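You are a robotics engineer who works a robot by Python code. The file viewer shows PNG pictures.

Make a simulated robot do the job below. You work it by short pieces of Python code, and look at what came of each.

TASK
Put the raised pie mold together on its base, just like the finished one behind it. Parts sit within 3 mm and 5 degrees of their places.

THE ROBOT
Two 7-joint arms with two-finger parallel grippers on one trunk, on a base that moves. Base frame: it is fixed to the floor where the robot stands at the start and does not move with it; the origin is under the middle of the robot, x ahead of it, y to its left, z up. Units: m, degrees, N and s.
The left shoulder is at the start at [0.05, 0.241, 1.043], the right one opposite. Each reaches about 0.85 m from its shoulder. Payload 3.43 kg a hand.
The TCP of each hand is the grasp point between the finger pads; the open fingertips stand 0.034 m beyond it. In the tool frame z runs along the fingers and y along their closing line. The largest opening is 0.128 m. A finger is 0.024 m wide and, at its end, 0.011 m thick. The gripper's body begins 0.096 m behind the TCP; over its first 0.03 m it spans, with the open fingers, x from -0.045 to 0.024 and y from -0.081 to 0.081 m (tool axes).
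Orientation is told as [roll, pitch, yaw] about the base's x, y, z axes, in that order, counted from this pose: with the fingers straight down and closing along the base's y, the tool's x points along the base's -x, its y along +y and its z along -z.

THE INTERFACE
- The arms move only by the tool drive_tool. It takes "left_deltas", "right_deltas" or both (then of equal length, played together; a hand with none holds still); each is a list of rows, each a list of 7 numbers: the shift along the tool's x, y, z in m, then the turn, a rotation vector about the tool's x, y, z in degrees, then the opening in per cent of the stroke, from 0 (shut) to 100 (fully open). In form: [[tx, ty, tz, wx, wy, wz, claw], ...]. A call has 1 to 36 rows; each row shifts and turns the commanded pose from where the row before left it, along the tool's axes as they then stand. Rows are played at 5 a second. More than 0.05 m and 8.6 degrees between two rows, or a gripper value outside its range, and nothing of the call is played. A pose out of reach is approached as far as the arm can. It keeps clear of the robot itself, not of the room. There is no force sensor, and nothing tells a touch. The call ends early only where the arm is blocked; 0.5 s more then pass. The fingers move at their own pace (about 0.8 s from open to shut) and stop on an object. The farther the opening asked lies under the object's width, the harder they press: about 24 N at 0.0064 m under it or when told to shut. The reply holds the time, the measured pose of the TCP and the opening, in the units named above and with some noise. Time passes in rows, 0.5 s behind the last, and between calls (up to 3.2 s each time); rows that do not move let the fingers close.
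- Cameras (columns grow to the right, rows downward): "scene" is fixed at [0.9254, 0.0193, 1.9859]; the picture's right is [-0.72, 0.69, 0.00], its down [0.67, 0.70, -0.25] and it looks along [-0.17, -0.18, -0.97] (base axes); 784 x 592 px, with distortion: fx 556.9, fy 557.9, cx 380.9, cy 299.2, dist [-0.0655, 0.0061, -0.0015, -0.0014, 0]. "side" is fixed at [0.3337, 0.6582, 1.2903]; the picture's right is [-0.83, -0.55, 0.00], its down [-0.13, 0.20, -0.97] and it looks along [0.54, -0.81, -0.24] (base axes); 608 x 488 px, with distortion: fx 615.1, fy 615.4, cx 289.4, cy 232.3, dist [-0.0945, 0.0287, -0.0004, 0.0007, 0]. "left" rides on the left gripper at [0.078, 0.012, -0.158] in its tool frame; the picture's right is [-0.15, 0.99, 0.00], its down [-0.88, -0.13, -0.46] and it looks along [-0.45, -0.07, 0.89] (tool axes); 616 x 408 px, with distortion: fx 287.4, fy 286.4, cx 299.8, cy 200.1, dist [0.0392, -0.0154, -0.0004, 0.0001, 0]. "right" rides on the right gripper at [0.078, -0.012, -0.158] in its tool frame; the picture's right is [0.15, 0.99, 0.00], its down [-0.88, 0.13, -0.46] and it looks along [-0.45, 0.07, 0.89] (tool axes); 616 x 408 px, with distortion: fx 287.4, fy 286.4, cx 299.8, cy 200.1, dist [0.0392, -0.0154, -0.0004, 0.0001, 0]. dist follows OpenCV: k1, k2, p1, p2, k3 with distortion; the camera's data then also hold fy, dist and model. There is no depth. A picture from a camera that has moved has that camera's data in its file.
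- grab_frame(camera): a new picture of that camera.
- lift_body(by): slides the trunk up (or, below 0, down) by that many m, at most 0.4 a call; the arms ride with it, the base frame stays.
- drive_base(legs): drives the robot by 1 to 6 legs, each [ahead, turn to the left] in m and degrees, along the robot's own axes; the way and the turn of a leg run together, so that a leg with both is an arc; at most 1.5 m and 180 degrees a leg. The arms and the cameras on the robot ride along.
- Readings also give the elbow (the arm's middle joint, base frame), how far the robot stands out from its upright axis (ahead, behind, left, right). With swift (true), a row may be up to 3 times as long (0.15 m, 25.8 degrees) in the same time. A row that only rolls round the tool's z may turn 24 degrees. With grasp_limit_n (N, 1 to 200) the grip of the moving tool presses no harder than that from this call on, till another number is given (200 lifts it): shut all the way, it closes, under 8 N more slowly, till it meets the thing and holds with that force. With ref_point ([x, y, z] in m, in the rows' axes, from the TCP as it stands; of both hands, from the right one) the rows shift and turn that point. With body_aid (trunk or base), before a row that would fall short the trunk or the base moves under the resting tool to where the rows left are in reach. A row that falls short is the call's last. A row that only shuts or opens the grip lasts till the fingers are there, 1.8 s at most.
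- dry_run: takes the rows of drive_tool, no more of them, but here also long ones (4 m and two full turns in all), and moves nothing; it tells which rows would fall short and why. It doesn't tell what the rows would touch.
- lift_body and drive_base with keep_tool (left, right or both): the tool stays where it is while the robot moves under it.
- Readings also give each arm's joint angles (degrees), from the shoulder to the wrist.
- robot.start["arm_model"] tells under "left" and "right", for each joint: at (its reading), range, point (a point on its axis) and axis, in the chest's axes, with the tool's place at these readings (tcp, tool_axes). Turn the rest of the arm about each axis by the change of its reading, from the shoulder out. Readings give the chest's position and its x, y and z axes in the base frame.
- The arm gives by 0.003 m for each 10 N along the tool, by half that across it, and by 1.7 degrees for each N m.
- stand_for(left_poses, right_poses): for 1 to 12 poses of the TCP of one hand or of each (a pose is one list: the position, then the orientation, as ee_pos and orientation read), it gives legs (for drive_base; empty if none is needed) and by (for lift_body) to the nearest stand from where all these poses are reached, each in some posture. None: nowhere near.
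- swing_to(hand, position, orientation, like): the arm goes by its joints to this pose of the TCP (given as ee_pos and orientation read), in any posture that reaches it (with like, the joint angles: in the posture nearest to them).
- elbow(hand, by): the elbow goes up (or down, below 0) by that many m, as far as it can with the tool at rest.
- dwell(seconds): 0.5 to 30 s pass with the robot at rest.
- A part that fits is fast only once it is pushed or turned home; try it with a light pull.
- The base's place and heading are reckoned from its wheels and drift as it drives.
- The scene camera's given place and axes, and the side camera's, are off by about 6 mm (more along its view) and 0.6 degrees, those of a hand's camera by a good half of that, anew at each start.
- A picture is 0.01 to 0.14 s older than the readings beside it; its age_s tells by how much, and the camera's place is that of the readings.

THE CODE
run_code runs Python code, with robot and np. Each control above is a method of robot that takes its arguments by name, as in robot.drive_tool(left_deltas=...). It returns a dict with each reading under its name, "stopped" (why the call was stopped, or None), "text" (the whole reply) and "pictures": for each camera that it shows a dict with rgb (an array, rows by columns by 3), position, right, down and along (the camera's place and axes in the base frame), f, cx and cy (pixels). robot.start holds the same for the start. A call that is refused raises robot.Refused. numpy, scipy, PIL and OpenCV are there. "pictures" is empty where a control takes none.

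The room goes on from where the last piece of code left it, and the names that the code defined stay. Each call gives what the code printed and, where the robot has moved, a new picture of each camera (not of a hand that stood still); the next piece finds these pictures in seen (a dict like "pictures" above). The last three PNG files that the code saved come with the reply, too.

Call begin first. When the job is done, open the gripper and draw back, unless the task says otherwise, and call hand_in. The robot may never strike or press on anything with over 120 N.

Request:
begin()

```text
The code runs in /workdir/runs/start0.
time: 0.0
left_ee_pos: [0.3674, 0.0629, 1.1124]
left_orientation: [0.0, 0.0, 0.2]
left_finger_gap: 0.1281
left_joint angles: [123.0, 18.5, -74.9, 85.5, -57.6, 115.2, -101.2]
left_elbow: [0.2987, 0.319, 1.2085]
right_ee_pos: [0.3612, -0.2528, 1.2028]
right_orientation: [0.2, -0.1, 0.0]
right_finger_gap: 0.1279
right_joint angles: [-16.8, 146.7, 53.7, 76.8, 142.9, -115.2, 35.9]
right_elbow: [0.1366, -0.3976, 1.297]
trunk travel left (down, up): [-0.214, 0.187]
robot x, y, heading: [-0.0012, -0.0007, -0.1]
stands out: [0.413, 0.28, 0.388, 0.472]
chest position: [0.0003, -0.0008, 1.0427]
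chest axes: [[1.0, 0.0, 0.0], [0.0, 1.0, 0.0], [0.0, 0.0, 1.0]]
at 0 s; pictures: scene, right, left, side
```

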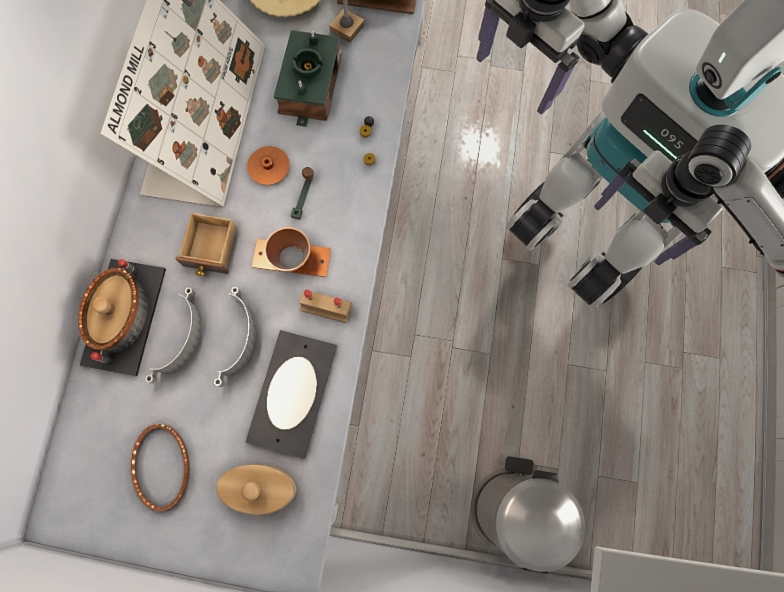

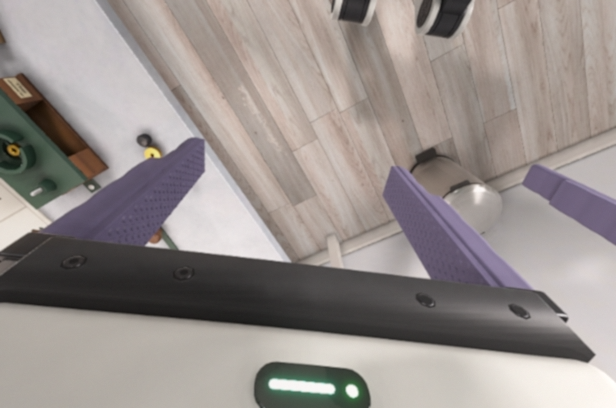

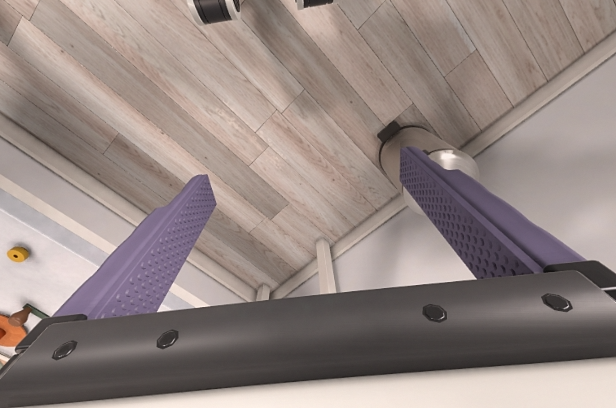

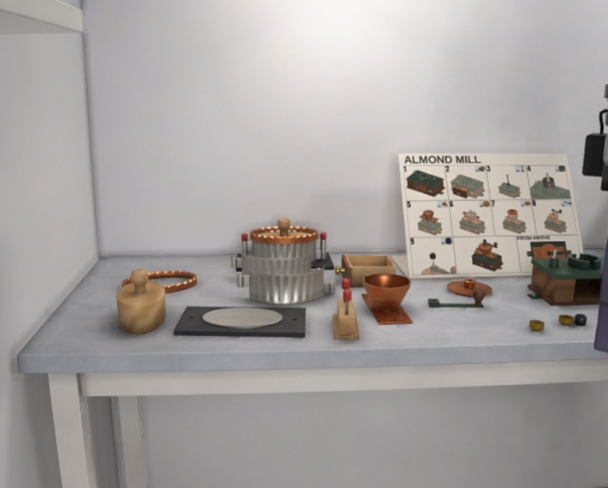

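```python
import numpy as np, cv2
from PIL import Image
print(robot.start.keys())
P=robot.start['pictures']
for k,v in P.items():
    print(k,{a:(b if a!='rgb' else b.shape) for a,b in v.items()})
print(robot.start['arm_model'])
print(robot.start['text'])
def crop(img,x0,y0,x1,y1,s,name):
    im=Image.fromarray(np.asarray(img).astype(np.uint8)).crop((x0,y0,x1,y1)).resize((int((x1-x0)*s),int((y1-y0)*s)),Image.BICUBIC); im.save(name)
crop(P['scene']['rgb'],60,230,370,530,4,'a.png')
crop(P['side']['rgb'],100,200,420,360,4,'b.png')
```

```text
dict_keys(['stopped', 'text', 'time', 'left_ee_pos', 'left_orientation', 'left_finger_gap', 'left_joint angles', 'left_elbow', 'right_ee_pos', 'right_orientation', 'right_finger_gap', 'right_joint angles', 'right_elbow', 'trunk travel left (down, up)', 'robot x, y, heading', 'stands out', 'chest position', 'chest axes', 'pictures', 'arm_model'])
scene {'position': array([0.9254, 0.0193, 1.9859]), 'right': array([-0.7216,  0.6923,  0.    ]), 'down': array([ 0.6708,  0.6991, -0.2476]), 'along': array([-0.1714, -0.1786, -0.9689]), 'f': 556.9, 'cx': 380.9, 'cy': 299.2, 'fy': 557.9, 'dist': array([-0.0655,  0.0061, -0.0015, -0.0014,  0.    ]), 'model': 'radial', 'age_s': 0.036, 'rgb': (592, 784, 3)}
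right {'position': array([ 0.2841, -0.2637,  1.3608]), 'right': array([-0.1473,  0.9891,  0.0011]), 'down': array([0.8789, 0.1304, 0.4588]), 'along': array([ 0.4537,  0.0686, -0.8885]), 'f': 287.4, 'cx': 299.8, 'cy': 200.1, 'fy': 286.4, 'dist': array([ 0.0392, -0.0154, -0.0004,  0.0001,  0.    ]), 'model': 'radial', 'age_s': 0.027, 'rgb': (408, 616, 3)}
left {'position': array([0.2902, 0.0751, 1.2711]), 'right': array([ 1.443e-01,  9.896e-01, -3.000e-04]), 'down': array([ 0.8804, -0.1283,  0.4566]), 'along': array([ 0.4518, -0.0661, -0.8896]), 'f': 287.4, 'cx': 299.8, 'cy': 200.1, 'fy': 286.4, 'dist': array([ 0.0392, -0.0154, -0.0004,  0.0001,  0.    ]), 'model': 'radial', 'age_s': 0.025, 'rgb': (408, 616, 3)}
side {'position': array([0.3337, 0.6582, 1.2903]), 'right': array([-0.8332, -0.553 ,  0.    ]), 'down': array([-0.1336,  0.2013, -0.9704]), 'along': array([ 0.5366, -0.8085, -0.2415]), 'f': 615.1, 'cx': 289.4, 'cy': 232.3, 'fy': 615.4, 'dist': array([-0.0945,  0.0287, -0.0004,  0.0007,  0.    ]), 'model': 'radial', 'age_s': 0.021, 'rgb': (488, 608, 3)}
{'left': {'at': [123.03, 18.53, -74.86, 85.47, -57.63, 115.16, -101.21], 'range': [[-66.0, 170.0], [-23.0, 147.0], [-147.0, 147.0], [2.0, 144.0], [-164.0, 164.0], [-115.0, 115.0], [-172.0, 172.0]], 'point': [[0.05, 0.1767, 0.0], [0.05, 0.2411, 0.0], [0.1239, 0.2707, 0.0481], [0.2987, 0.3213, 0.1679], [0.3314, 0.2439, 0.2185], [0.3676, 0.0629, 0.3054], [0.3676, 0.0629, 0.2504]], 'axis': [[0.0, -1.0, 0.0], [-0.5451, 0.0, 0.8384], [-0.7949, -0.3177, -0.5168], [0.5957, -0.2476, -0.7641], [-0.1773, 0.8873, -0.4258], [0.9806, 0.196, 0.0002], [-0.0004, 0.0006, 1.0]], 'slides': [False, False, False, False, False, False, False], 'tcp': [0.3677, 0.0628, 0.0694], 'tool_axes': [[-1.0, -0.0016, -0.0004], [-0.0016, 1.0, -0.0006],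 [0.0004, -0.0006, -1.0]]}, 'right': {'at': [-16.84, 146.67, 53.66, 76.8, 142.92, -115.16, 35.89], 'range': [[-66.0, 170.0], [-23.0, 147.0], [-147.0, 147.0], [2.0, 144.0], [-164.0, 164.0], [-115.0, 115.0], [-172.0, 172.0]], 'point': [[0.05, -0.1768, 0.0], [0.05, -0.2412, 0.0], [0.0725, -0.2922, 0.0744], [0.1389, -0.398, 0.253], [0.2108, -0.3609, 0.3085], [0.3602, -0.2528, 0.3958], [0.3603, -0.2528, 0.3408]], 'axis': [[0.0, -1.0, 0.0], [-0.9571, 0.0, 0.2897], [0.242, -0.5494, 0.7997], [-0.6767, 0.4951, 0.5449], [0.7323, 0.5298, 0.4279], [0.5861, -0.8102, 0.0001], [0.0025, 0.0017, -1.0]], 'slides': [False, False, False, False, False, False, False], 'tcp': [0.3607, -0.2524, 0.1598], 'tool_axes': [[-1.0, 0.0001, -0.0025], [0.0001, 1.0, 0.0017], [0.0025, 0.0017, -1.0]]}}
time: 0.0
left_ee_pos: [0.3674, 0.0629, 1.1124]
left_orientation: [0.0, 0.0, 0.2]
left_finger_gap: 0.1281
left_joint angles: [123.0, 18.5, -74.9, 85.5, -57.6, 115.2, -101.2]
left_elbow: [0.2987, 0.319, 1.2085]
right_ee_pos: [0.3612, -0.2528, 1.2028]
right_orientation: [0.2, -0.1, 0.0]
right_finger_gap: 0.1279
right_joint angles: [-16.8, 146.7, 53.7, 76.8, 142.9, -115.2, 35.9]
right_elbow: [0.1366, -0.3976, 1.297]
trunk travel left (down, up): [-0.214, 0.187]
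robot x, y, heading: [-0.0012, -0.0007, -0.1]
stands out: [0.413, 0.28, 0.388, 0.472]
chest position: [0.0003, -0.0008, 1.0427]
chest axes: [[1.0, 0.0, 0.0], [0.0, 1.0, 0.0], [0.0, 0.0, 1.0]]
at 0 s; pictures: a.png, b.png
```

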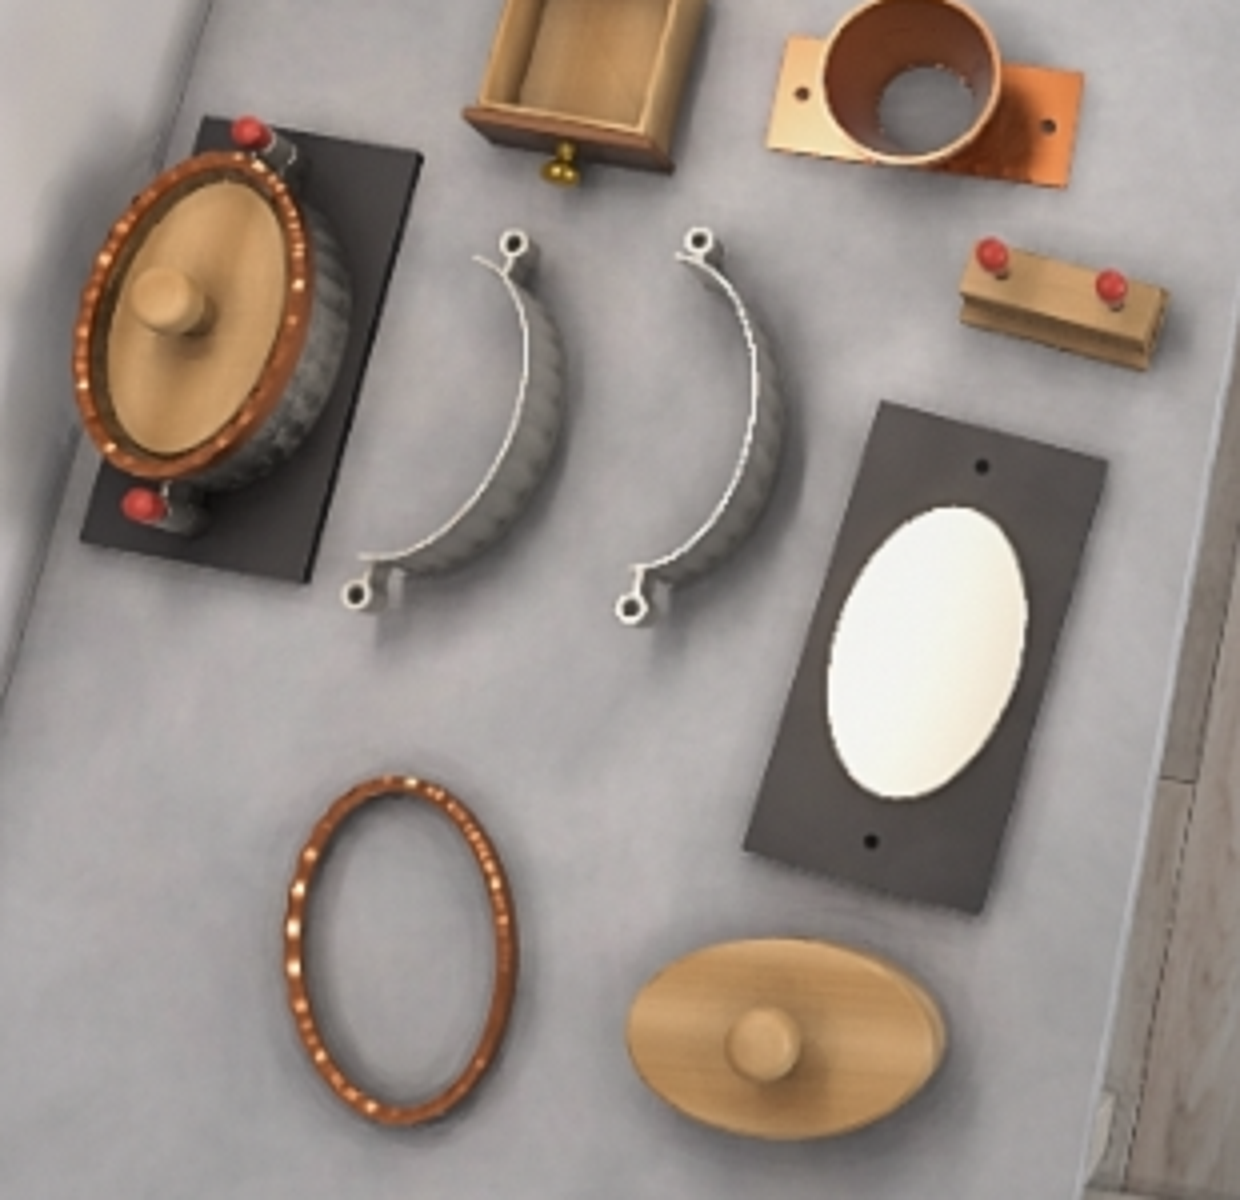

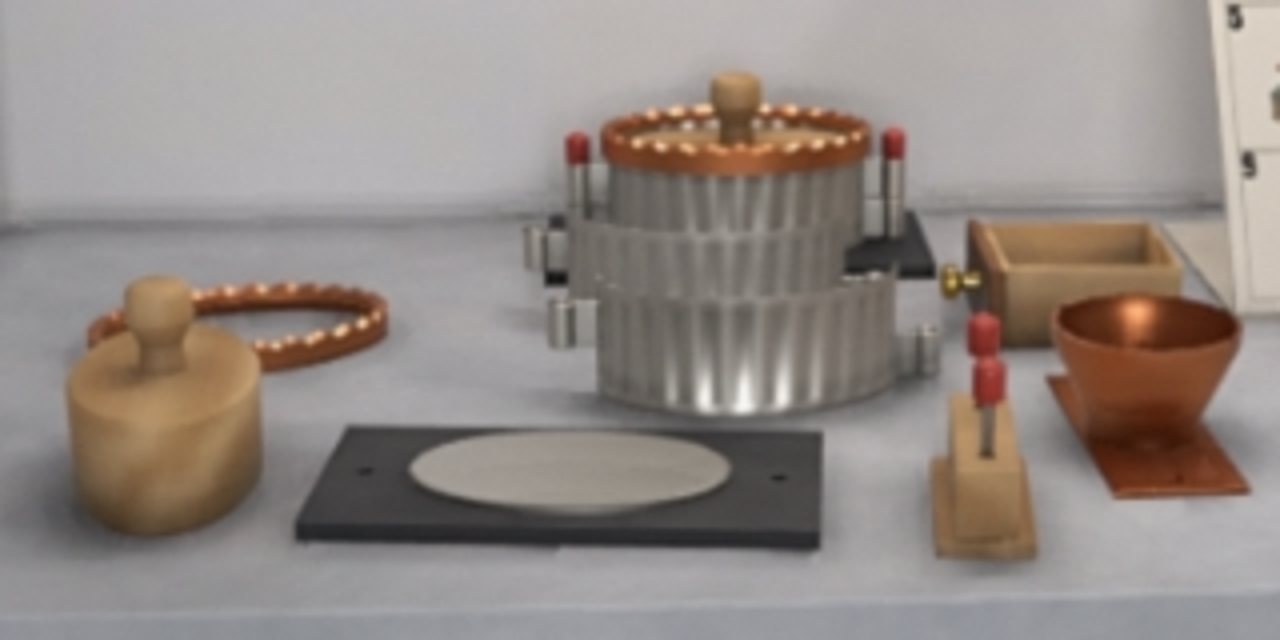

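```python
from scipy.spatial.transform import Rotation as Rot
from scipy.optimize import least_squares
np.set_printoptions(precision=4,suppress=True,linewidth=160)
def Kof(c): return np.array([[c['f'],0,c['cx']],[0,c['fy'],c['cy']],[0,0,1.]])
def Rof(c):
    R=np.array([c['right'],c['down'],c['along']],float).T
    u,s,vt=np.linalg.svd(R); return u@vt
def ray(c,uv):
    p=cv2.undistortPointsIter(np.array([[uv]],float),Kof(c),np.array(c['dist'],float),None,None,(3,50,1e-9))[0,0]
    d=Rof(c)@np.array([p[0],p[1],1.]); return np.array(c['position'],float),d/np.linalg.norm(d)
def onz(c,uv,z):
    o,d=ray(c,uv); return o+d*(z-o[2])/d[2]
def proj(c,X):
    X=np.atleast_2d(X).astype(float); Y=(X-np.array(c['position']))@Rof(c)
    return cv2.projectPoints(Y,np.zeros(3),np.zeros(3),Kof(c),np.array(c['dist'],float))[0][:,0]
def tri(obs):
    A=np.zeros((3,3));b=np.zeros(3);rs=[]
    for c,uv in obs:
        o,d=ray(c,uv);M=np.eye(3)-np.outer(d,d);A+=M;b+=M@o;rs.append((o,M))
    X=np.linalg.solve(A,b); return X,[round(float(np.linalg.norm(M@(X-o))),4) for o,M in rs]
S0=P['scene'];D0=P['side']
a=lambda x,y:(60+x/4-0.5,230+y/4-0.5)
b=lambda x,y:(100+x/4-0.5,200+y/4-0.5)
pairs={'hole_R':(a(982,467),b(779,478)),'hole_L':(a(871,842),b(366,470)),
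'c1':(a(882,401),b(823,433)),'c2':(a(1108,461),b(820,532)),'c3':(a(980,913),b(297,524)),'c4':(a(744,848),b(349,427)),
'pinA':(a(1111,286),b(989,365)),'pinB':(a(991,254),b(984,320)),
'knob':(a(763,1045),b(159,287)),'fknob':(a(166,299),b(736,78)),'fpinR':(a(249,131),b(894,133)),'fpinL':(a(142,505),b(577,138)),
'w1 L':(a(631,608),b(562,302)),'w1 R':(a(699,240),b(927,328)),'w2 L':(a(356,594),b(535,228))}
for k,(p,q) in pairs.items(): print(k,*tri([(S0,p),(D0,q)]))
```

```text
hole_R [ 0.9073 -0.2228  0.8654] [0.0004, 0.0004]
hole_L [ 1.0707 -0.1228  0.8659] [0.0006, 0.0006]
c1 [ 0.9217 -0.2838  0.8648] [0.0005, 0.0005]
c2 [ 0.8588 -0.1807  0.8653] [0.0003, 0.0003]
c3 [ 1.0547 -0.0608  0.8647] [0.0005, 0.0005]
c4 [ 1.1187 -0.1637  0.8639] [0.0002, 0.0002]
pinA [ 0.8041 -0.2296  0.9381] [0.0005, 0.0005]
pinB [ 0.8352 -0.282   0.9381] [0.0003, 0.0003]
knob [ 1.1534 -0.079   0.9512] [0.0006, 0.0006]
fknob [ 1.1394 -0.5317  0.9656] [0.0009, 0.0009]
fpinR [ 1.0638 -0.5914  0.9298] [0.0014, 0.0014]
fpinL [ 1.2179 -0.4769  0.9291] [0.0009, 0.0009]
w1 L [ 1.078  -0.2814  0.9033] [0.0001, 0.0001]
w1 R [ 0.9351 -0.4081  0.8807] [0.0012, 0.0012]
w2 L [ 1.1732 -0.3796  0.9035] [0.0009, 0.0009]
at 0 s; pictures: none, as the robot has not moved
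```

```python
for n,uv,z in [('edge top',(424,0),.855),('edge mid',(372,310),.855),('edge bot',(322,590),.855),('back corner',(24,541),.855),('back',(130,160),.855),('side wall',(215,590),.855),
 ('floor wall1',(334,533),0),('floor wall2',(592,575),0),('bin top c',(541,524),.35),('bin base',(510,507),0),('pedal',(519,465),0.02),('shelf corner',(595,547),1.5),('wheelR',(533,222),.06),('wheelL',(594,280),.06)]:
    print(n,onz(S0,uv,z))
print(onz(D0,(18,358),.855),onz(D0,(607,340),.855),onz(D0,(100,257),.855))
print(tri([(S0,(595,547)),(D0,(83,8))]))
crop(S0['rgb'],300,0,784,592,2,'a.png')
```

```text
edge top [ 0.119 -0.666  0.855]
edge mid [ 0.7548 -0.1853  0.855 ]
edge bot [1.1959 0.1417 0.855 ]
back corner [ 1.5664 -0.3194  0.855 ]
back [ 0.9114 -0.8193  0.855 ]
side wall [1.3438 0.0032 0.855 ]
floor wall1 [1.249  0.1294 0.    ]
floor wall2 [0.723  0.8321 0.    ]
bin top c [0.7613 0.4955 0.35  ]
bin base [0.7616 0.4845 0.    ]
pedal [0.6413 0.4066 0.02  ]
shelf corner [0.8579 0.2052 1.5   ]
wheelR [-0.0293 -0.1569  0.06  ]
wheelL [-0.0249  0.15    0.06  ]
[1.2005 0.152  0.855 ] [ 0.408  -0.4564  0.855 ] [ 1.5583 -0.3156  0.855 ]
(array([0.838 , 0.2582, 1.3599]), [0.0007, 0.0007])
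at 0 s; pictures: a.png
```

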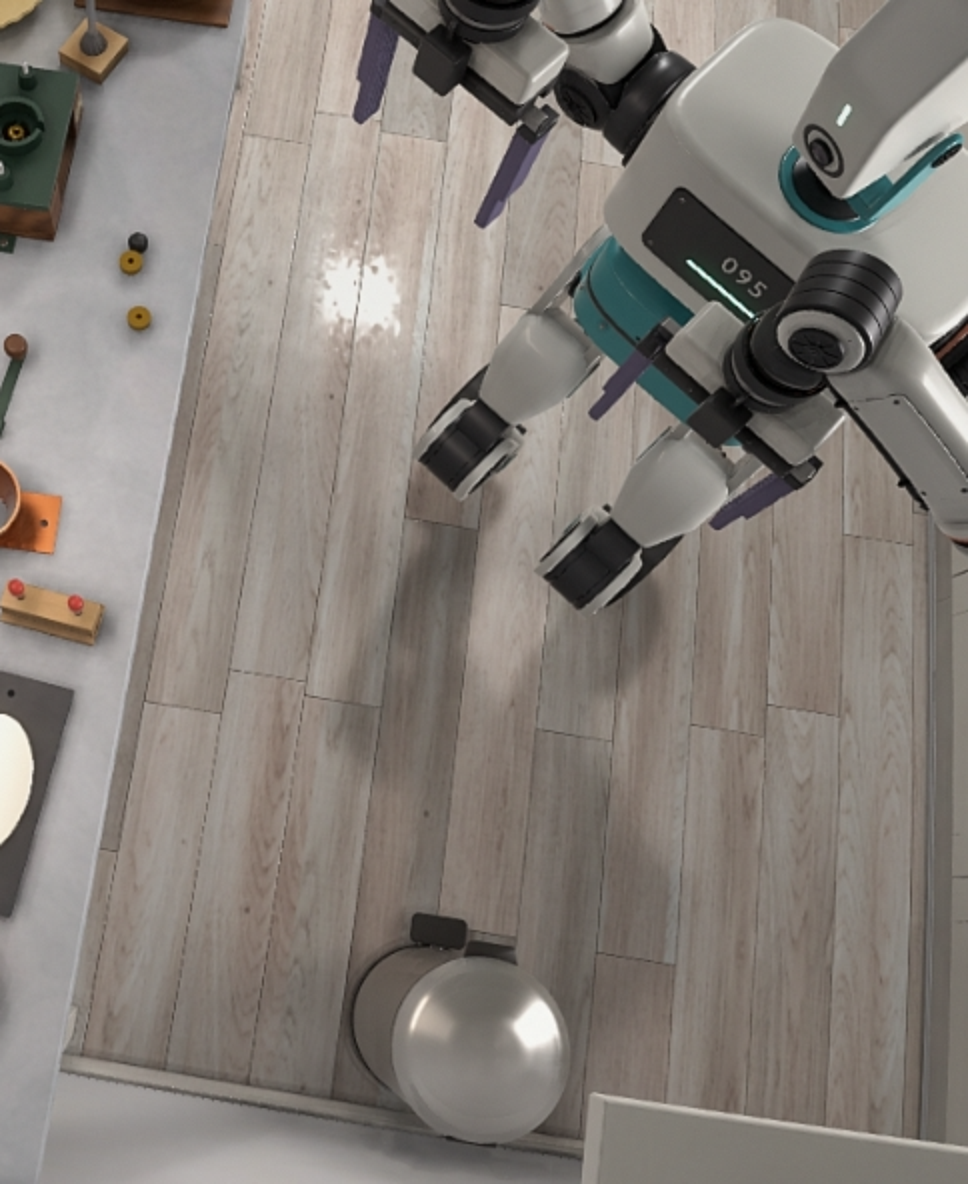

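```python
import pickle,copy,time
TH=np.radians(-53.1)
RT=Rot.from_euler('z',TH).as_matrix()   # table frame -> base frame
R0=np.diag([-1.,1,-1])
def toT(p): return RT.T@np.asarray(p,float)
def camT(c):
    d=dict(c)
    for k in('position','right','down','along'): d[k]=RT.T@np.asarray(c[k],float)
    d['rgb']=np.asarray(c['rgb']).astype(np.uint8); return d
ST={'r':robot.start}
def upd(r):
    ST['r']=r
    if r.get('stopped'): print('STOPPED:',r['stopped'])
    return r
def pose(h,r=None):
    r=r or ST['r']
    return toT(r[h+'_ee_pos']), RT.T@Rot.from_euler('xyz',r[h+'_orientation'],degrees=True).as_matrix()@R0
def ori(yaw=0,pitch=0,roll=0): return Rot.from_euler('xyz',[roll,pitch,yaw],degrees=True).as_matrix()@R0
def eul(R): return Rot.from_matrix(R@R0).as_euler('xyz',degrees=True)
def base_pose(p,R): return list(RT@np.asarray(p,float)),list(eul(RT@R))
GRIP={'left':100,'right':100}
def rows_to(p0,R0_,p1,R1,g,step=0.03,ang=7.5,n=None):
    p1=np.asarray(p1,float)
    rv=Rot.from_matrix(R0_.T@R1).as_rotvec()
    n=n or max(1,int(np.ceil(max(np.linalg.norm(p1-p0)/step,np.degrees(np.linalg.norm(rv))/ang))))
    rows=[];R=R0_.copy()
    for i in range(n):
        rows.append(list(R.T@((p1-p0)/n))+list(np.degrees(rv/n))+[g]); R=R@Rot.from_rotvec(rv/n).as_matrix()
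    return rows
def show(h=None):
    r=ST['r']
    for k in ([h] if h else ['left','right']):
        p,R=pose(k); print(k,'p',p,'rpy',eul(R).round(1),'gap',r[k+'_finger_gap'],'elbow',toT(r[k+'_elbow']).round(3),'q',r[k+'_joint angles'])
    print('t',r['time'],'chest',toT(r['chest position']),'hd',round(r['robot x, y, heading'][2]-np.degrees(TH),2),'out',r['stands out'],'trunk',r['trunk travel left (down, up)'])
def move(h,p=None,R=None,g=None,step=0.03,ang=7.5,dry=False,**kw):
    p0,Rc=pose(h)
    p=p0 if p is None else np.asarray(p,float); R=Rc if R is None else R
    gg=GRIP[h] if g is None else g
    rows=rows_to(p0,Rc,p,R,gg,step,ang)
    if dry: 
        print(robot.dry_run(**{h+'_deltas':rows[:36]})['text']); return
    GRIP[h]=gg
    for i in range(0,len(rows),36):
        r=upd(robot.drive_tool(**{h+'_deltas':rows[i:i+36]},**kw))
        if r.get('stopped'): break
    return r
S0=camT(P['scene']);D0=camT(P['side'])
for k,(p,q) in pairs.items(): print(k,*tri([(S0,p),(D0,q)]))
print('ring',onz(S0,(160,467),.865))
show()
p,R=pose('left'); move('left',toT([0.36,0.15,1.05]),R,dry=True)
def bp(n,u,z,yaw=0):
    a_,b_=base_pose([n,u,z],ori(yaw)); return a_+b_
print(robot.stand_for(left_poses=[bp(.73,.687,.89),bp(.96,.87,.87),bp(.97,.62,.89),bp(.755,.875,.95),bp(.666,.505,.94),bp(.73,.687,1.05)])['text'])
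```

```text
hole_R [0.7229 0.5918 0.8654] [0.0004, 0.0004]
hole_L [0.741  0.7825 0.8659] [0.0006, 0.0006]
c1 [0.7804 0.5667 0.8648] [0.0005, 0.0005]
c2 [0.6602 0.5782 0.8653] [0.0003, 0.0003]
c3 [0.6819 0.8069 0.8647] [0.0005, 0.0005]
c4 [0.8026 0.7963 0.8639] [0.0002, 0.0002]
pinA [0.6664 0.5051 0.9381] [0.0005, 0.0005]
pinB [0.727  0.4986 0.9381] [0.0003, 0.0003]
knob [0.7557 0.875  0.9512] [0.0006, 0.0006]
fknob [1.1093 0.5919 0.9656] [0.0009, 0.0009]
fpinR [1.1116 0.4956 0.9298] [0.0014, 0.0014]
fpinL [1.1126 0.6876 0.9291] [0.0009, 0.0009]
w1 L [0.8723 0.6931 0.9033] [0.0001, 0.0001]
w1 R [0.8878 0.5027 0.8807] [0.0012, 0.0012]
w2 L [1.008  0.7102 0.9035] [0.0009, 0.0009]
ring [0.9582 0.8732 0.865 ]
left p [0.1703 0.3316 1.1124] rpy [ 0.   0.  53.3] gap 0.1281 elbow [-0.076  0.43   1.208] q [123.0, 18.5, -74.9, 85.5, -57.6, 115.2, -101.2]
right p [0.419  0.1371 1.2028] rpy [ 0.2 -0.1 53.1] gap 0.1279 elbow [ 0.4   -0.129  1.297] q [-16.8, 146.7, 53.7, 76.8, 142.9, -115.2, 35.9]
t 0.0 chest [ 0.0008 -0.0002  1.0427] hd 53.0 out [0.413, 0.28, 0.388, 0.472] trunk [-0.214, 0.187]
every row is in reach
legs: [[0.675, 0.0], [0.0, -60.0]]
by: 0.0
at 0 s; pictures: scene, side
```

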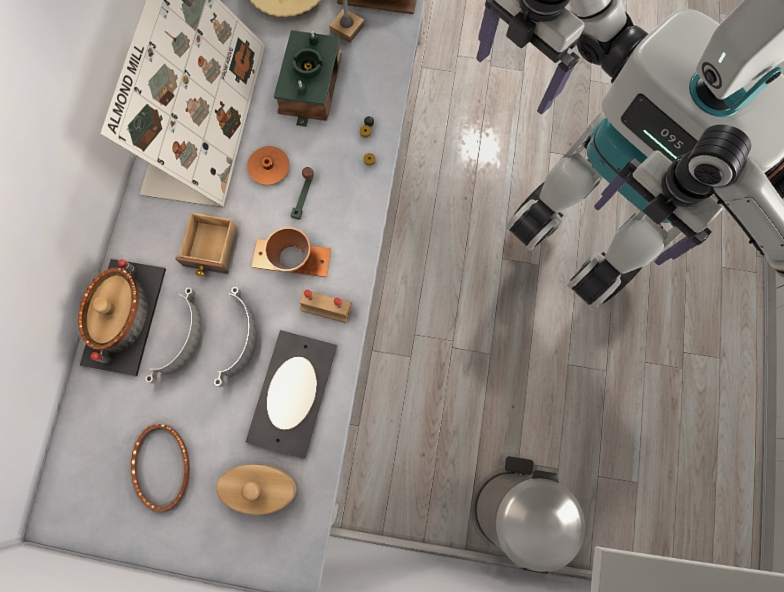

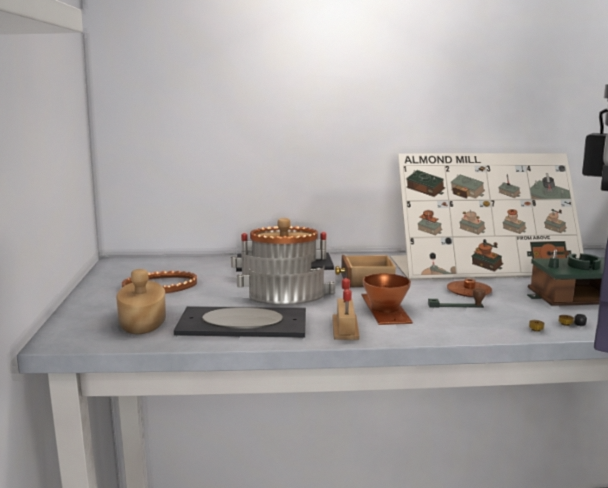

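```python
def grab(cam,n=1):
    acc=None;pos=[];
    for i in range(n):
        r=robot.grab_frame(camera=cam); c=r['pictures'][cam]
        acc=np.asarray(c['rgb'],float) if acc is None else acc+np.asarray(c['rgb'],float)
        pos.append(np.concatenate([c[k] for k in('position','right','down','along')]))
    c=dict(c); m=np.mean(pos,0)
    for i,k in enumerate(('position','right','down','along')): c[k]=m[3*i:3*i+3]
    c['rgb']=np.clip(acc/n+.5,0,255)
    if 'left_ee_pos' in r: ST['r']=r
    return camT(c)
t0=time.time()
S0=grab('scene',8);D0=grab('side',8); print(time.time()-t0); print(robot.grab_frame(camera='side').keys())
p,R=pose('left'); r=move('left',toT([0.36,0.15,1.06]),R); show()
crop(D0['rgb'],220,205,350,315,8,'b.png')
crop(S0['rgb'],70,250,270,400,6,'a.png')
```

```text
15.423706531524658
dict_keys(['stopped', 'text', 'taken', 'pictures'])
left p [0.0957 0.3793 1.0598] rpy [-0.2 -0.1 53.1] gap 0.1281 elbow [-0.184  0.447  1.208] q [129.5, 38.0, -90.5, 103.2, -53.3, 104.9, -109.8]
right p [0.4193 0.1369 1.2027] rpy [ 0.2 -0.1 53.1] gap 0.1279 elbow [ 0.4   -0.129  1.297] q [-16.8, 146.7, 53.7, 76.7, 142.9, -115.2, 35.9]
t 1.3 chest [ 0.001  -0.0004  1.0424] hd 53.0 out [0.408, 0.28, 0.475, 0.472] trunk [-0.214, 0.187]
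at 1 s; pictures: scene, left, side, b.png, a.png
```

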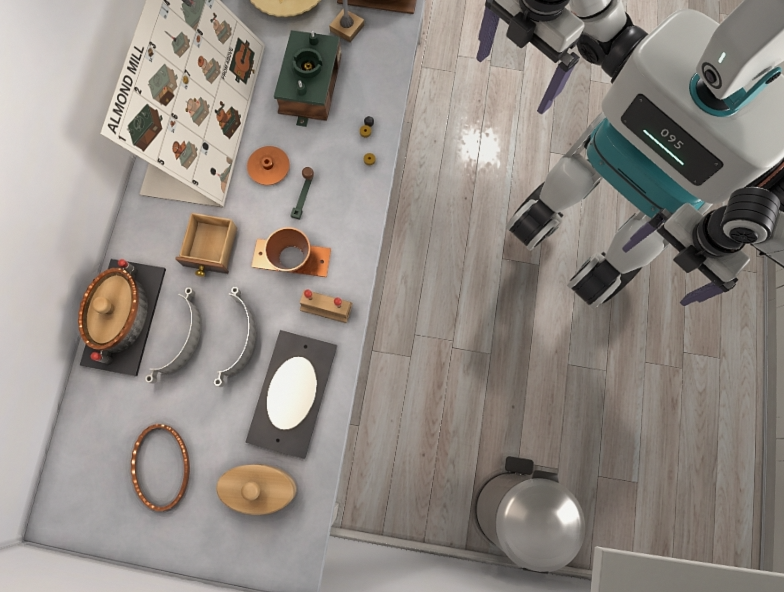

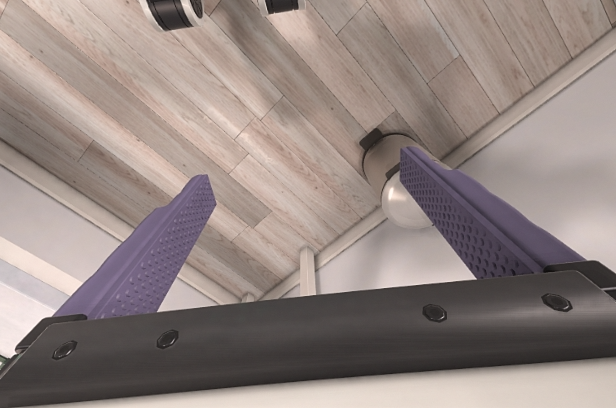

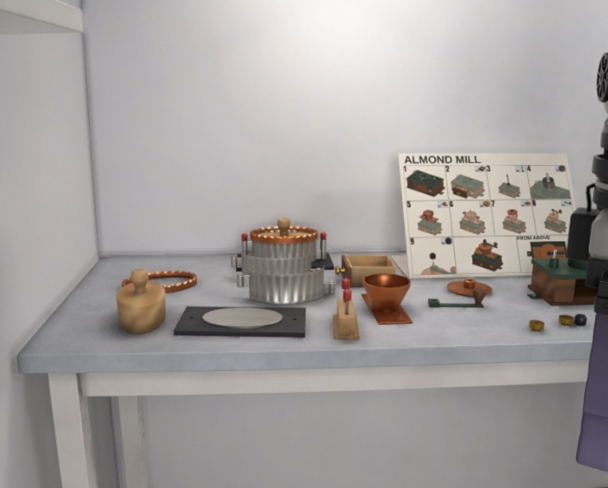

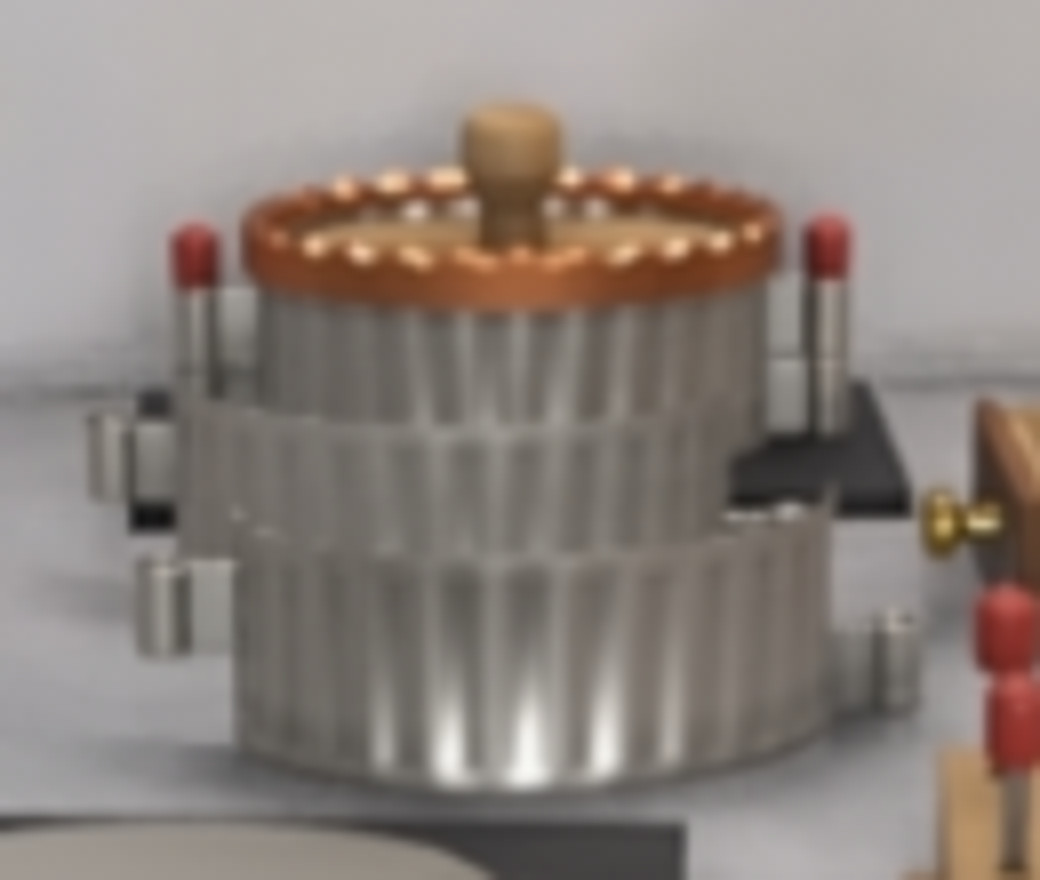

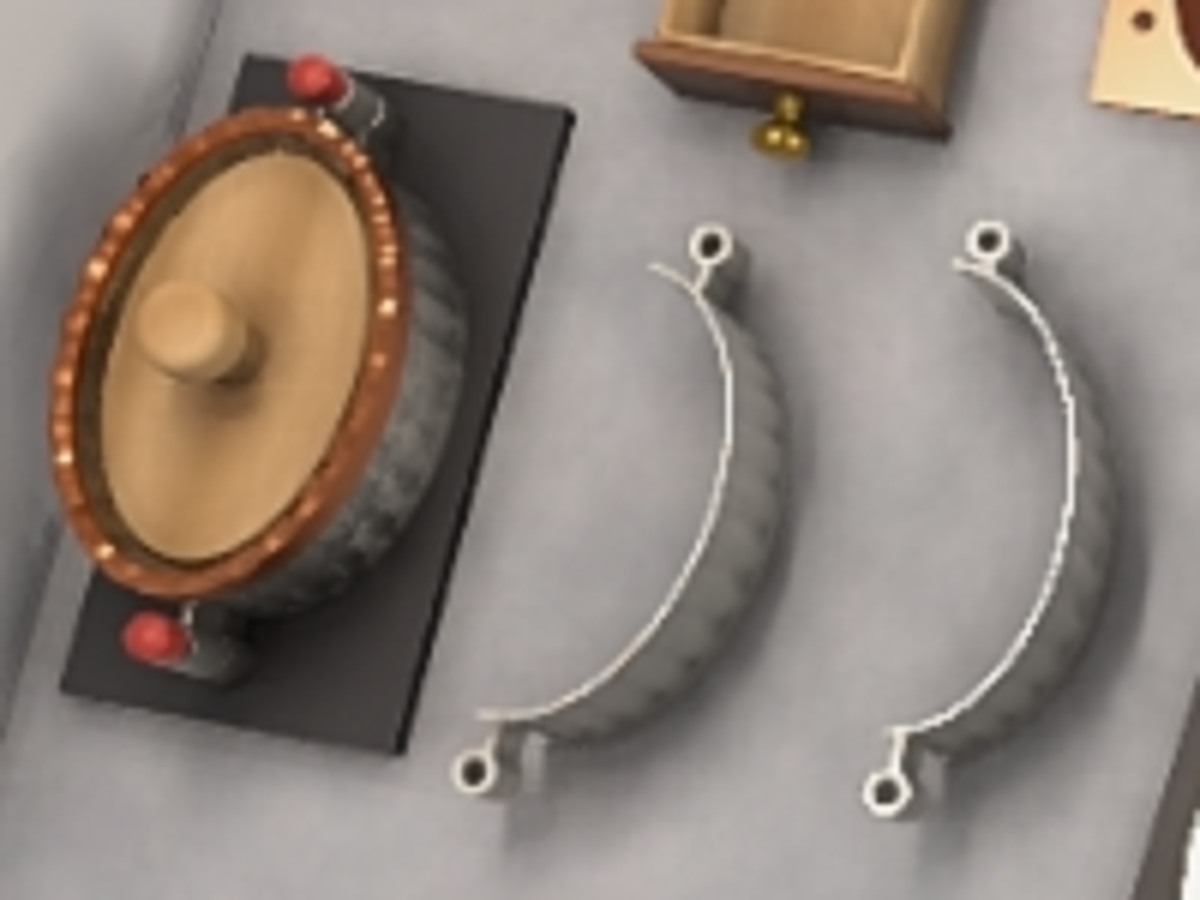

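```python
p,R=pose('left'); r=move('left',toT([0.39,0.03,1.06]),R); show('left')
r=upd(robot.elbow(hand='left',by=-0.1)); print(r['text']); show()
```

```text
left p [0.2106 0.3302 1.0599] rpy [ 0.1  0.1 53.2] gap 0.1281 elbow [-0.071  0.412  1.228] q [128.0, 15.3, -91.6, 85.6, -53.7, 100.8, -106.6]
t 2.8 chest [-0.0001 -0.0004  1.0427] hd 53.0 out [0.435, 0.28, 0.362, 0.472] trunk [-0.214, 0.187]
time: 3.8
left_ee_pos: [0.3908, 0.0302, 1.0598]
left_orientation: [-0.2, 0.0, 0.1]
left_finger_gap: 0.1281
left_joint angles: [111.8, 13.1, -69.9, 86.0, -68.5, 114.8, -98.2]
left_elbow: [0.3338, 0.2965, 1.1629]
left hand out of reach, approached as far as the arm can: row 1
right_ee_pos: [0.3614, -0.2527, 1.2028]
right_orientation: [0.2, -0.1, 0.0]
right_finger_gap: 0.1279
right_joint angles: [-16.8, 146.7, 53.7, 76.8, 142.9, -115.1, 35.9]
right_elbow: [0.1406, -0.3966, 1.2932]
trunk travel left (down, up): [-0.214, 0.187]
robot x, y, heading: [-0.0012, -0.0007, -0.1]
stands out: [0.435, 0.28, 0.359, 0.472]
chest position: [-0.0, -0.0007, 1.0437]
chest axes: [[1.0, 0.0, -0.0002], [0.0, 1.0, 0.0], [0.0002, 0.0, 1.0]]
left p [0.2105 0.3306 1.0598] rpy [-0.2  0.  53.2] gap 0.1281 elbow [-0.037  0.445  1.163] q [111.8, 13.1, -69.9, 86.0, -68.5, 114.8, -98.2]
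right p [0.4191 0.1373 1.2028] rpy [ 0.2 -0.1 53.1] gap 0.1279 elbow [ 0.402 -0.126  1.293] q [-16.8, 146.7, 53.7, 76.8, 142.9, -115.1, 35.9]
t 3.8 chest [ 0.0006 -0.0004  1.0437] hd 53.0 out [0.435, 0.28, 0.359, 0.472] trunk [-0.214, 0.187]
at 4 s; pictures: scene, left, side
```

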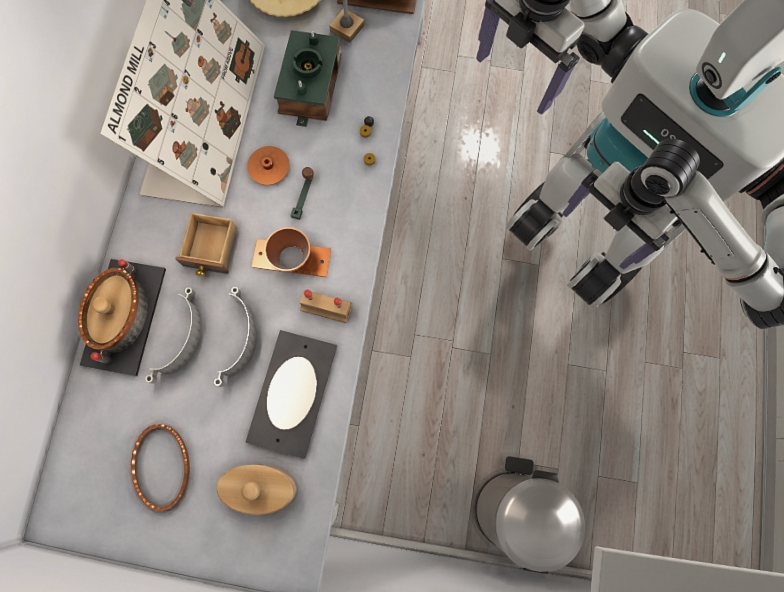

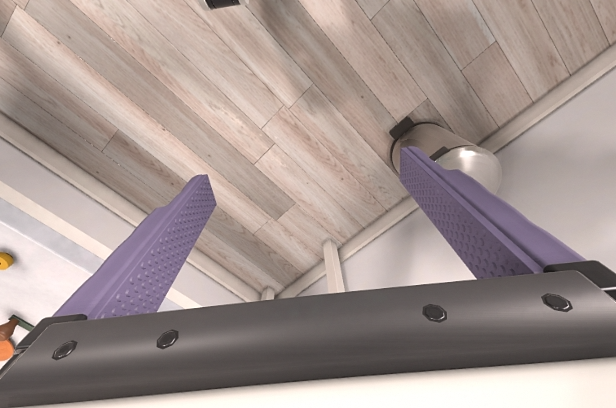

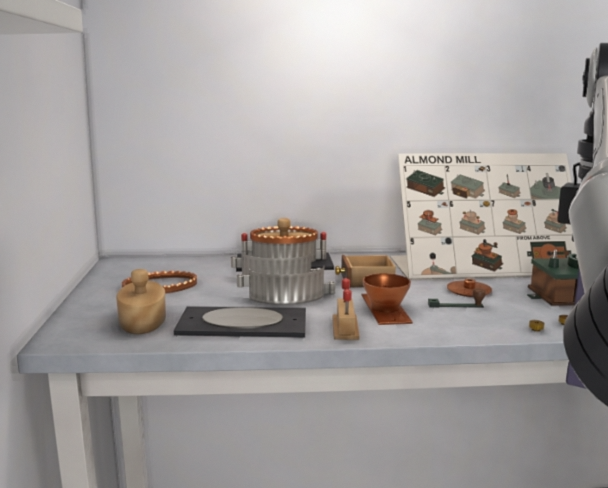

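```python
r=upd(robot.drive_base(legs=[[0,12.5],[0.395,0],[0.229,-65.5]])); print(r['text']); show()
```

```text
time: 10.2
left_ee_pos: [0.8501, -0.2839, 1.0605]
left_orientation: [0.0, 0.0, -54.3]
left_finger_gap: 0.1281
left_joint angles: [111.9, 13.1, -70.0, 86.0, -68.4, 114.8, -98.4]
left_elbow: [1.0318, -0.0831, 1.1664]
right_ee_pos: [0.605, -0.4235, 1.2024]
right_orientation: [0.1, 0.0, -54.5]
right_finger_gap: 0.1279
right_joint angles: [-16.9, 146.7, 53.6, 76.8, 142.9, -115.1, 35.8]
right_elbow: [0.357, -0.3275, 1.2968]
trunk travel left (down, up): [-0.214, 0.187]
robot x, y, heading: [0.6036, 0.0211, -54.6]
stands out: [0.435, 0.28, 0.359, 0.473]
chest position: [0.6, 0.0176, 1.0425]
chest axes: [[0.5808, -0.814, 0.0], [0.814, 0.5808, 0.0001], [-0.0001, -0.0001, 1.0]]
left p [0.7374 0.5094 1.0605] rpy [ 0.   0.  -1.2] gap 0.1281 elbow [0.686 0.775 1.166] q [111.9, 13.1, -70.0, 86.0, -68.4, 114.8, -98.4]
right p [0.7019 0.2295 1.2024] rpy [ 0.1  0.  -1.4] gap 0.1279 elbow [0.476 0.089 1.297] q [-16.9, 146.7, 53.6, 76.8, 142.9, -115.1, 35.8]
t 10.2 chest [0.3462 0.4904 1.0425] hd -1.5 out [0.435, 0.28, 0.359, 0.473] trunk [-0.214, 0.187]
at 10 s; pictures: scene, right, left, side
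```

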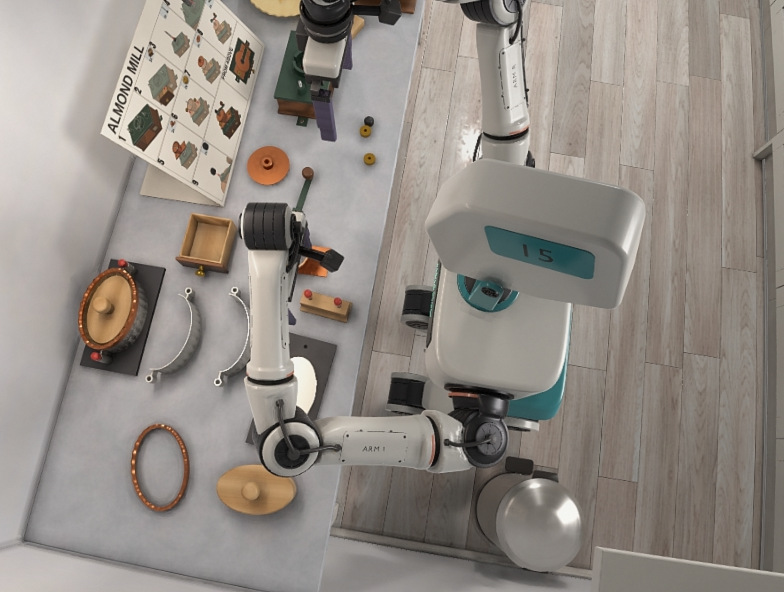

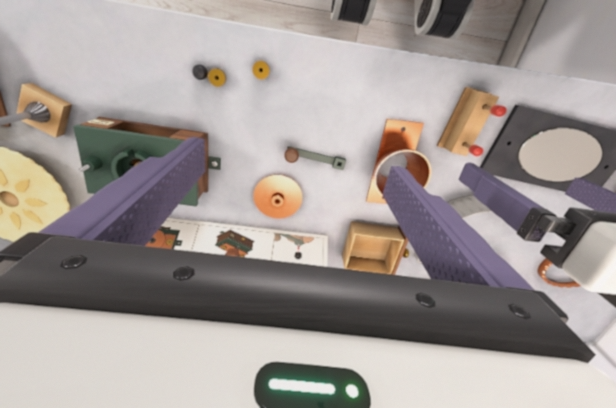

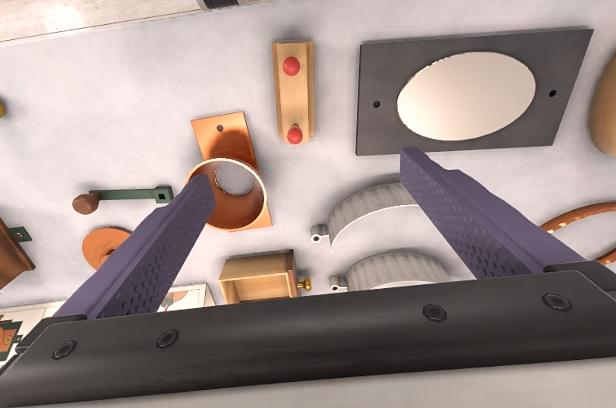

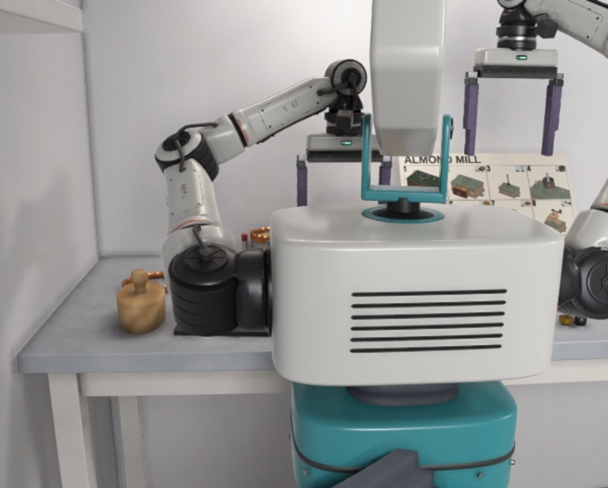

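```python
c=camT(seen['scene'])
for z in(.9,1.0,1.1): print(onz(c,(427,340),z),onz(c,(438,270),z))
r=upd(robot.drive_base(legs=[[0.075,1.5]])); show()
r=upd(robot.lift_body(by=0.10)); show()
```

```text
[0.4815 0.5451 0.9   ] [0.4798 0.3984 0.9   ]
[0.4869 0.5642 1.    ] [0.4853 0.4309 1.    ]
[0.4923 0.5832 1.1   ] [0.4909 0.4634 1.1   ]
left p [0.8127 0.5204 1.0602] rpy [-0.1 -0.2  0.3] gap 0.1281 elbow [0.754 0.782 1.165] q [111.8, 13.0, -70.0, 85.9, -68.4, 114.8, -98.4]
right p [0.7851 0.2385 1.2018] rpy [ 0.2 -0.1  0.2] gap 0.1279 elbow [0.564 0.091 1.295] q [-16.8, 146.7, 53.6, 76.8, 142.9, -115.1, 35.9]
t 11.5 chest [0.4247 0.4904 1.0433] hd 0.2 out [0.435, 0.28, 0.359, 0.472] trunk [-0.214, 0.187]
left p [0.8141 0.5196 1.1603] rpy [-0.1 -0.2  0.3] gap 0.1281 elbow [0.757 0.784 1.26 ] q [111.9, 13.0, -70.0, 85.8, -68.4, 114.9, -98.5]
right p [0.7851 0.2374 1.302 ] rpy [ 0.2 -0.1  0.2] gap 0.1279 elbow [0.566 0.092 1.395] q [-16.9, 146.7, 53.8, 76.5, 142.9, -115.4, 35.9]
t 13.3 chest [0.4245 0.489  1.141 ] hd 0.2 out [0.435, 0.28, 0.359, 0.472] trunk [-0.314, 0.087]
at 13 s; pictures: scene, right, left, side
```

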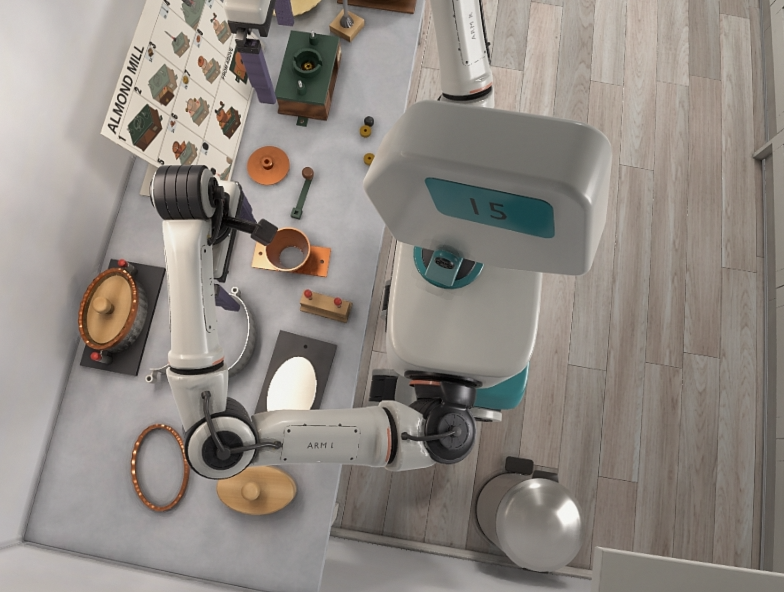

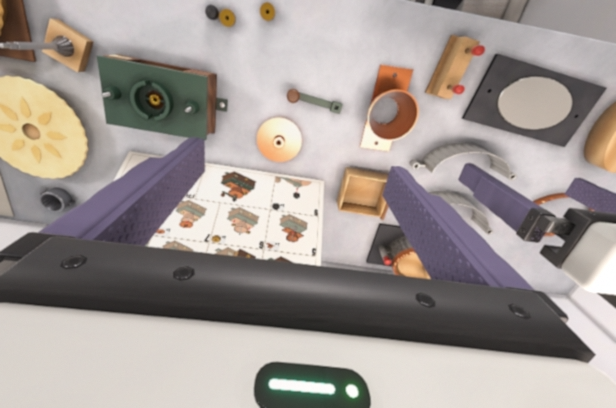

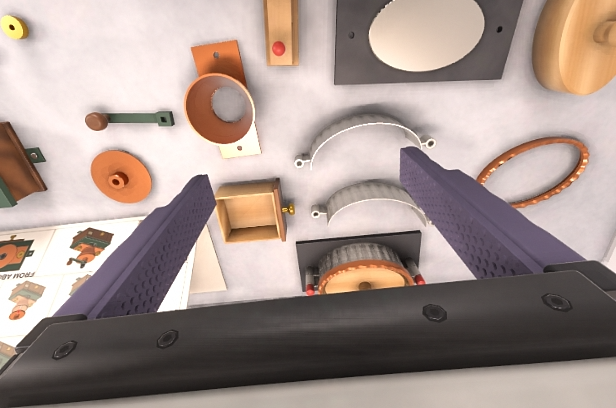

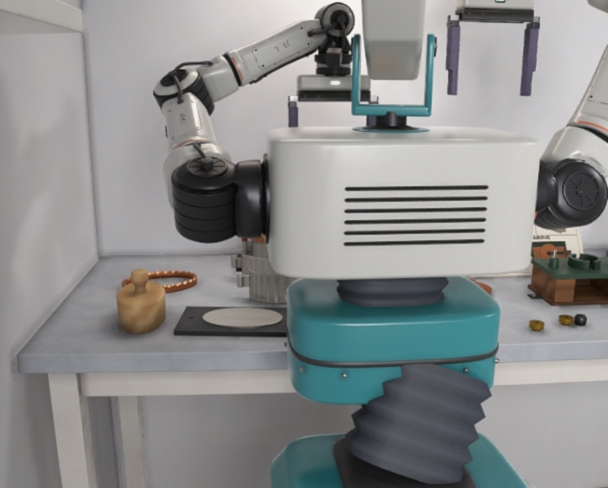

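```python
r=move('left',[0.86,0.62,1.03],ori(0)); show('left')
for i in range(3):
    g=robot.grab_frame(camera='left'); c=g['pictures']['left']; print(c['position'],c['along'],c['right'],g['taken'])
print(g['text'])
for i in range(3):
    r=upd(robot.dwell(seconds=0.5)); print(r['left_ee_pos'],r['left_orientation'])
V={}
V['a0']=grab('left',2)
crop(V['a0']['rgb'],120,0,500,310,3.2,'a.png')
```

```text
left p [0.8588 0.6209 1.0304] rpy [-0.2 -0.2  0.3] gap 0.1281 elbow [0.728 0.89  1.229] q [108.7, 34.1, -91.2, 100.9, -72.9, 96.1, -112.4]
t 14.9 chest [0.424  0.4879 1.1423] hd 0.2 out [0.48, 0.28, 0.457, 0.473] trunk [-0.314, 0.087]
[ 0.9747 -0.2444  1.1889] [ 0.2183 -0.3991 -0.8905] [ 0.8763  0.4818 -0.0011] 
[ 0.9747 -0.2444  1.1889] [ 0.2183 -0.3991 -0.8905] [ 0.8763  0.4818 -0.0011] 
[ 0.9747 -0.2444  1.1889] [ 0.2183 -0.3991 -0.8905] [ 0.8763  0.4818 -0.0011] 
taken
[1.0121, -0.314, 1.0309] [-0.1, -0.2, -52.8]
[1.0112, -0.3148, 1.03] [-0.1, -0.2, -52.8]
[1.0111, -0.3148, 1.03] [-0.1, -0.2, -52.8]
at 16 s; pictures: scene, left, side, a.png
```

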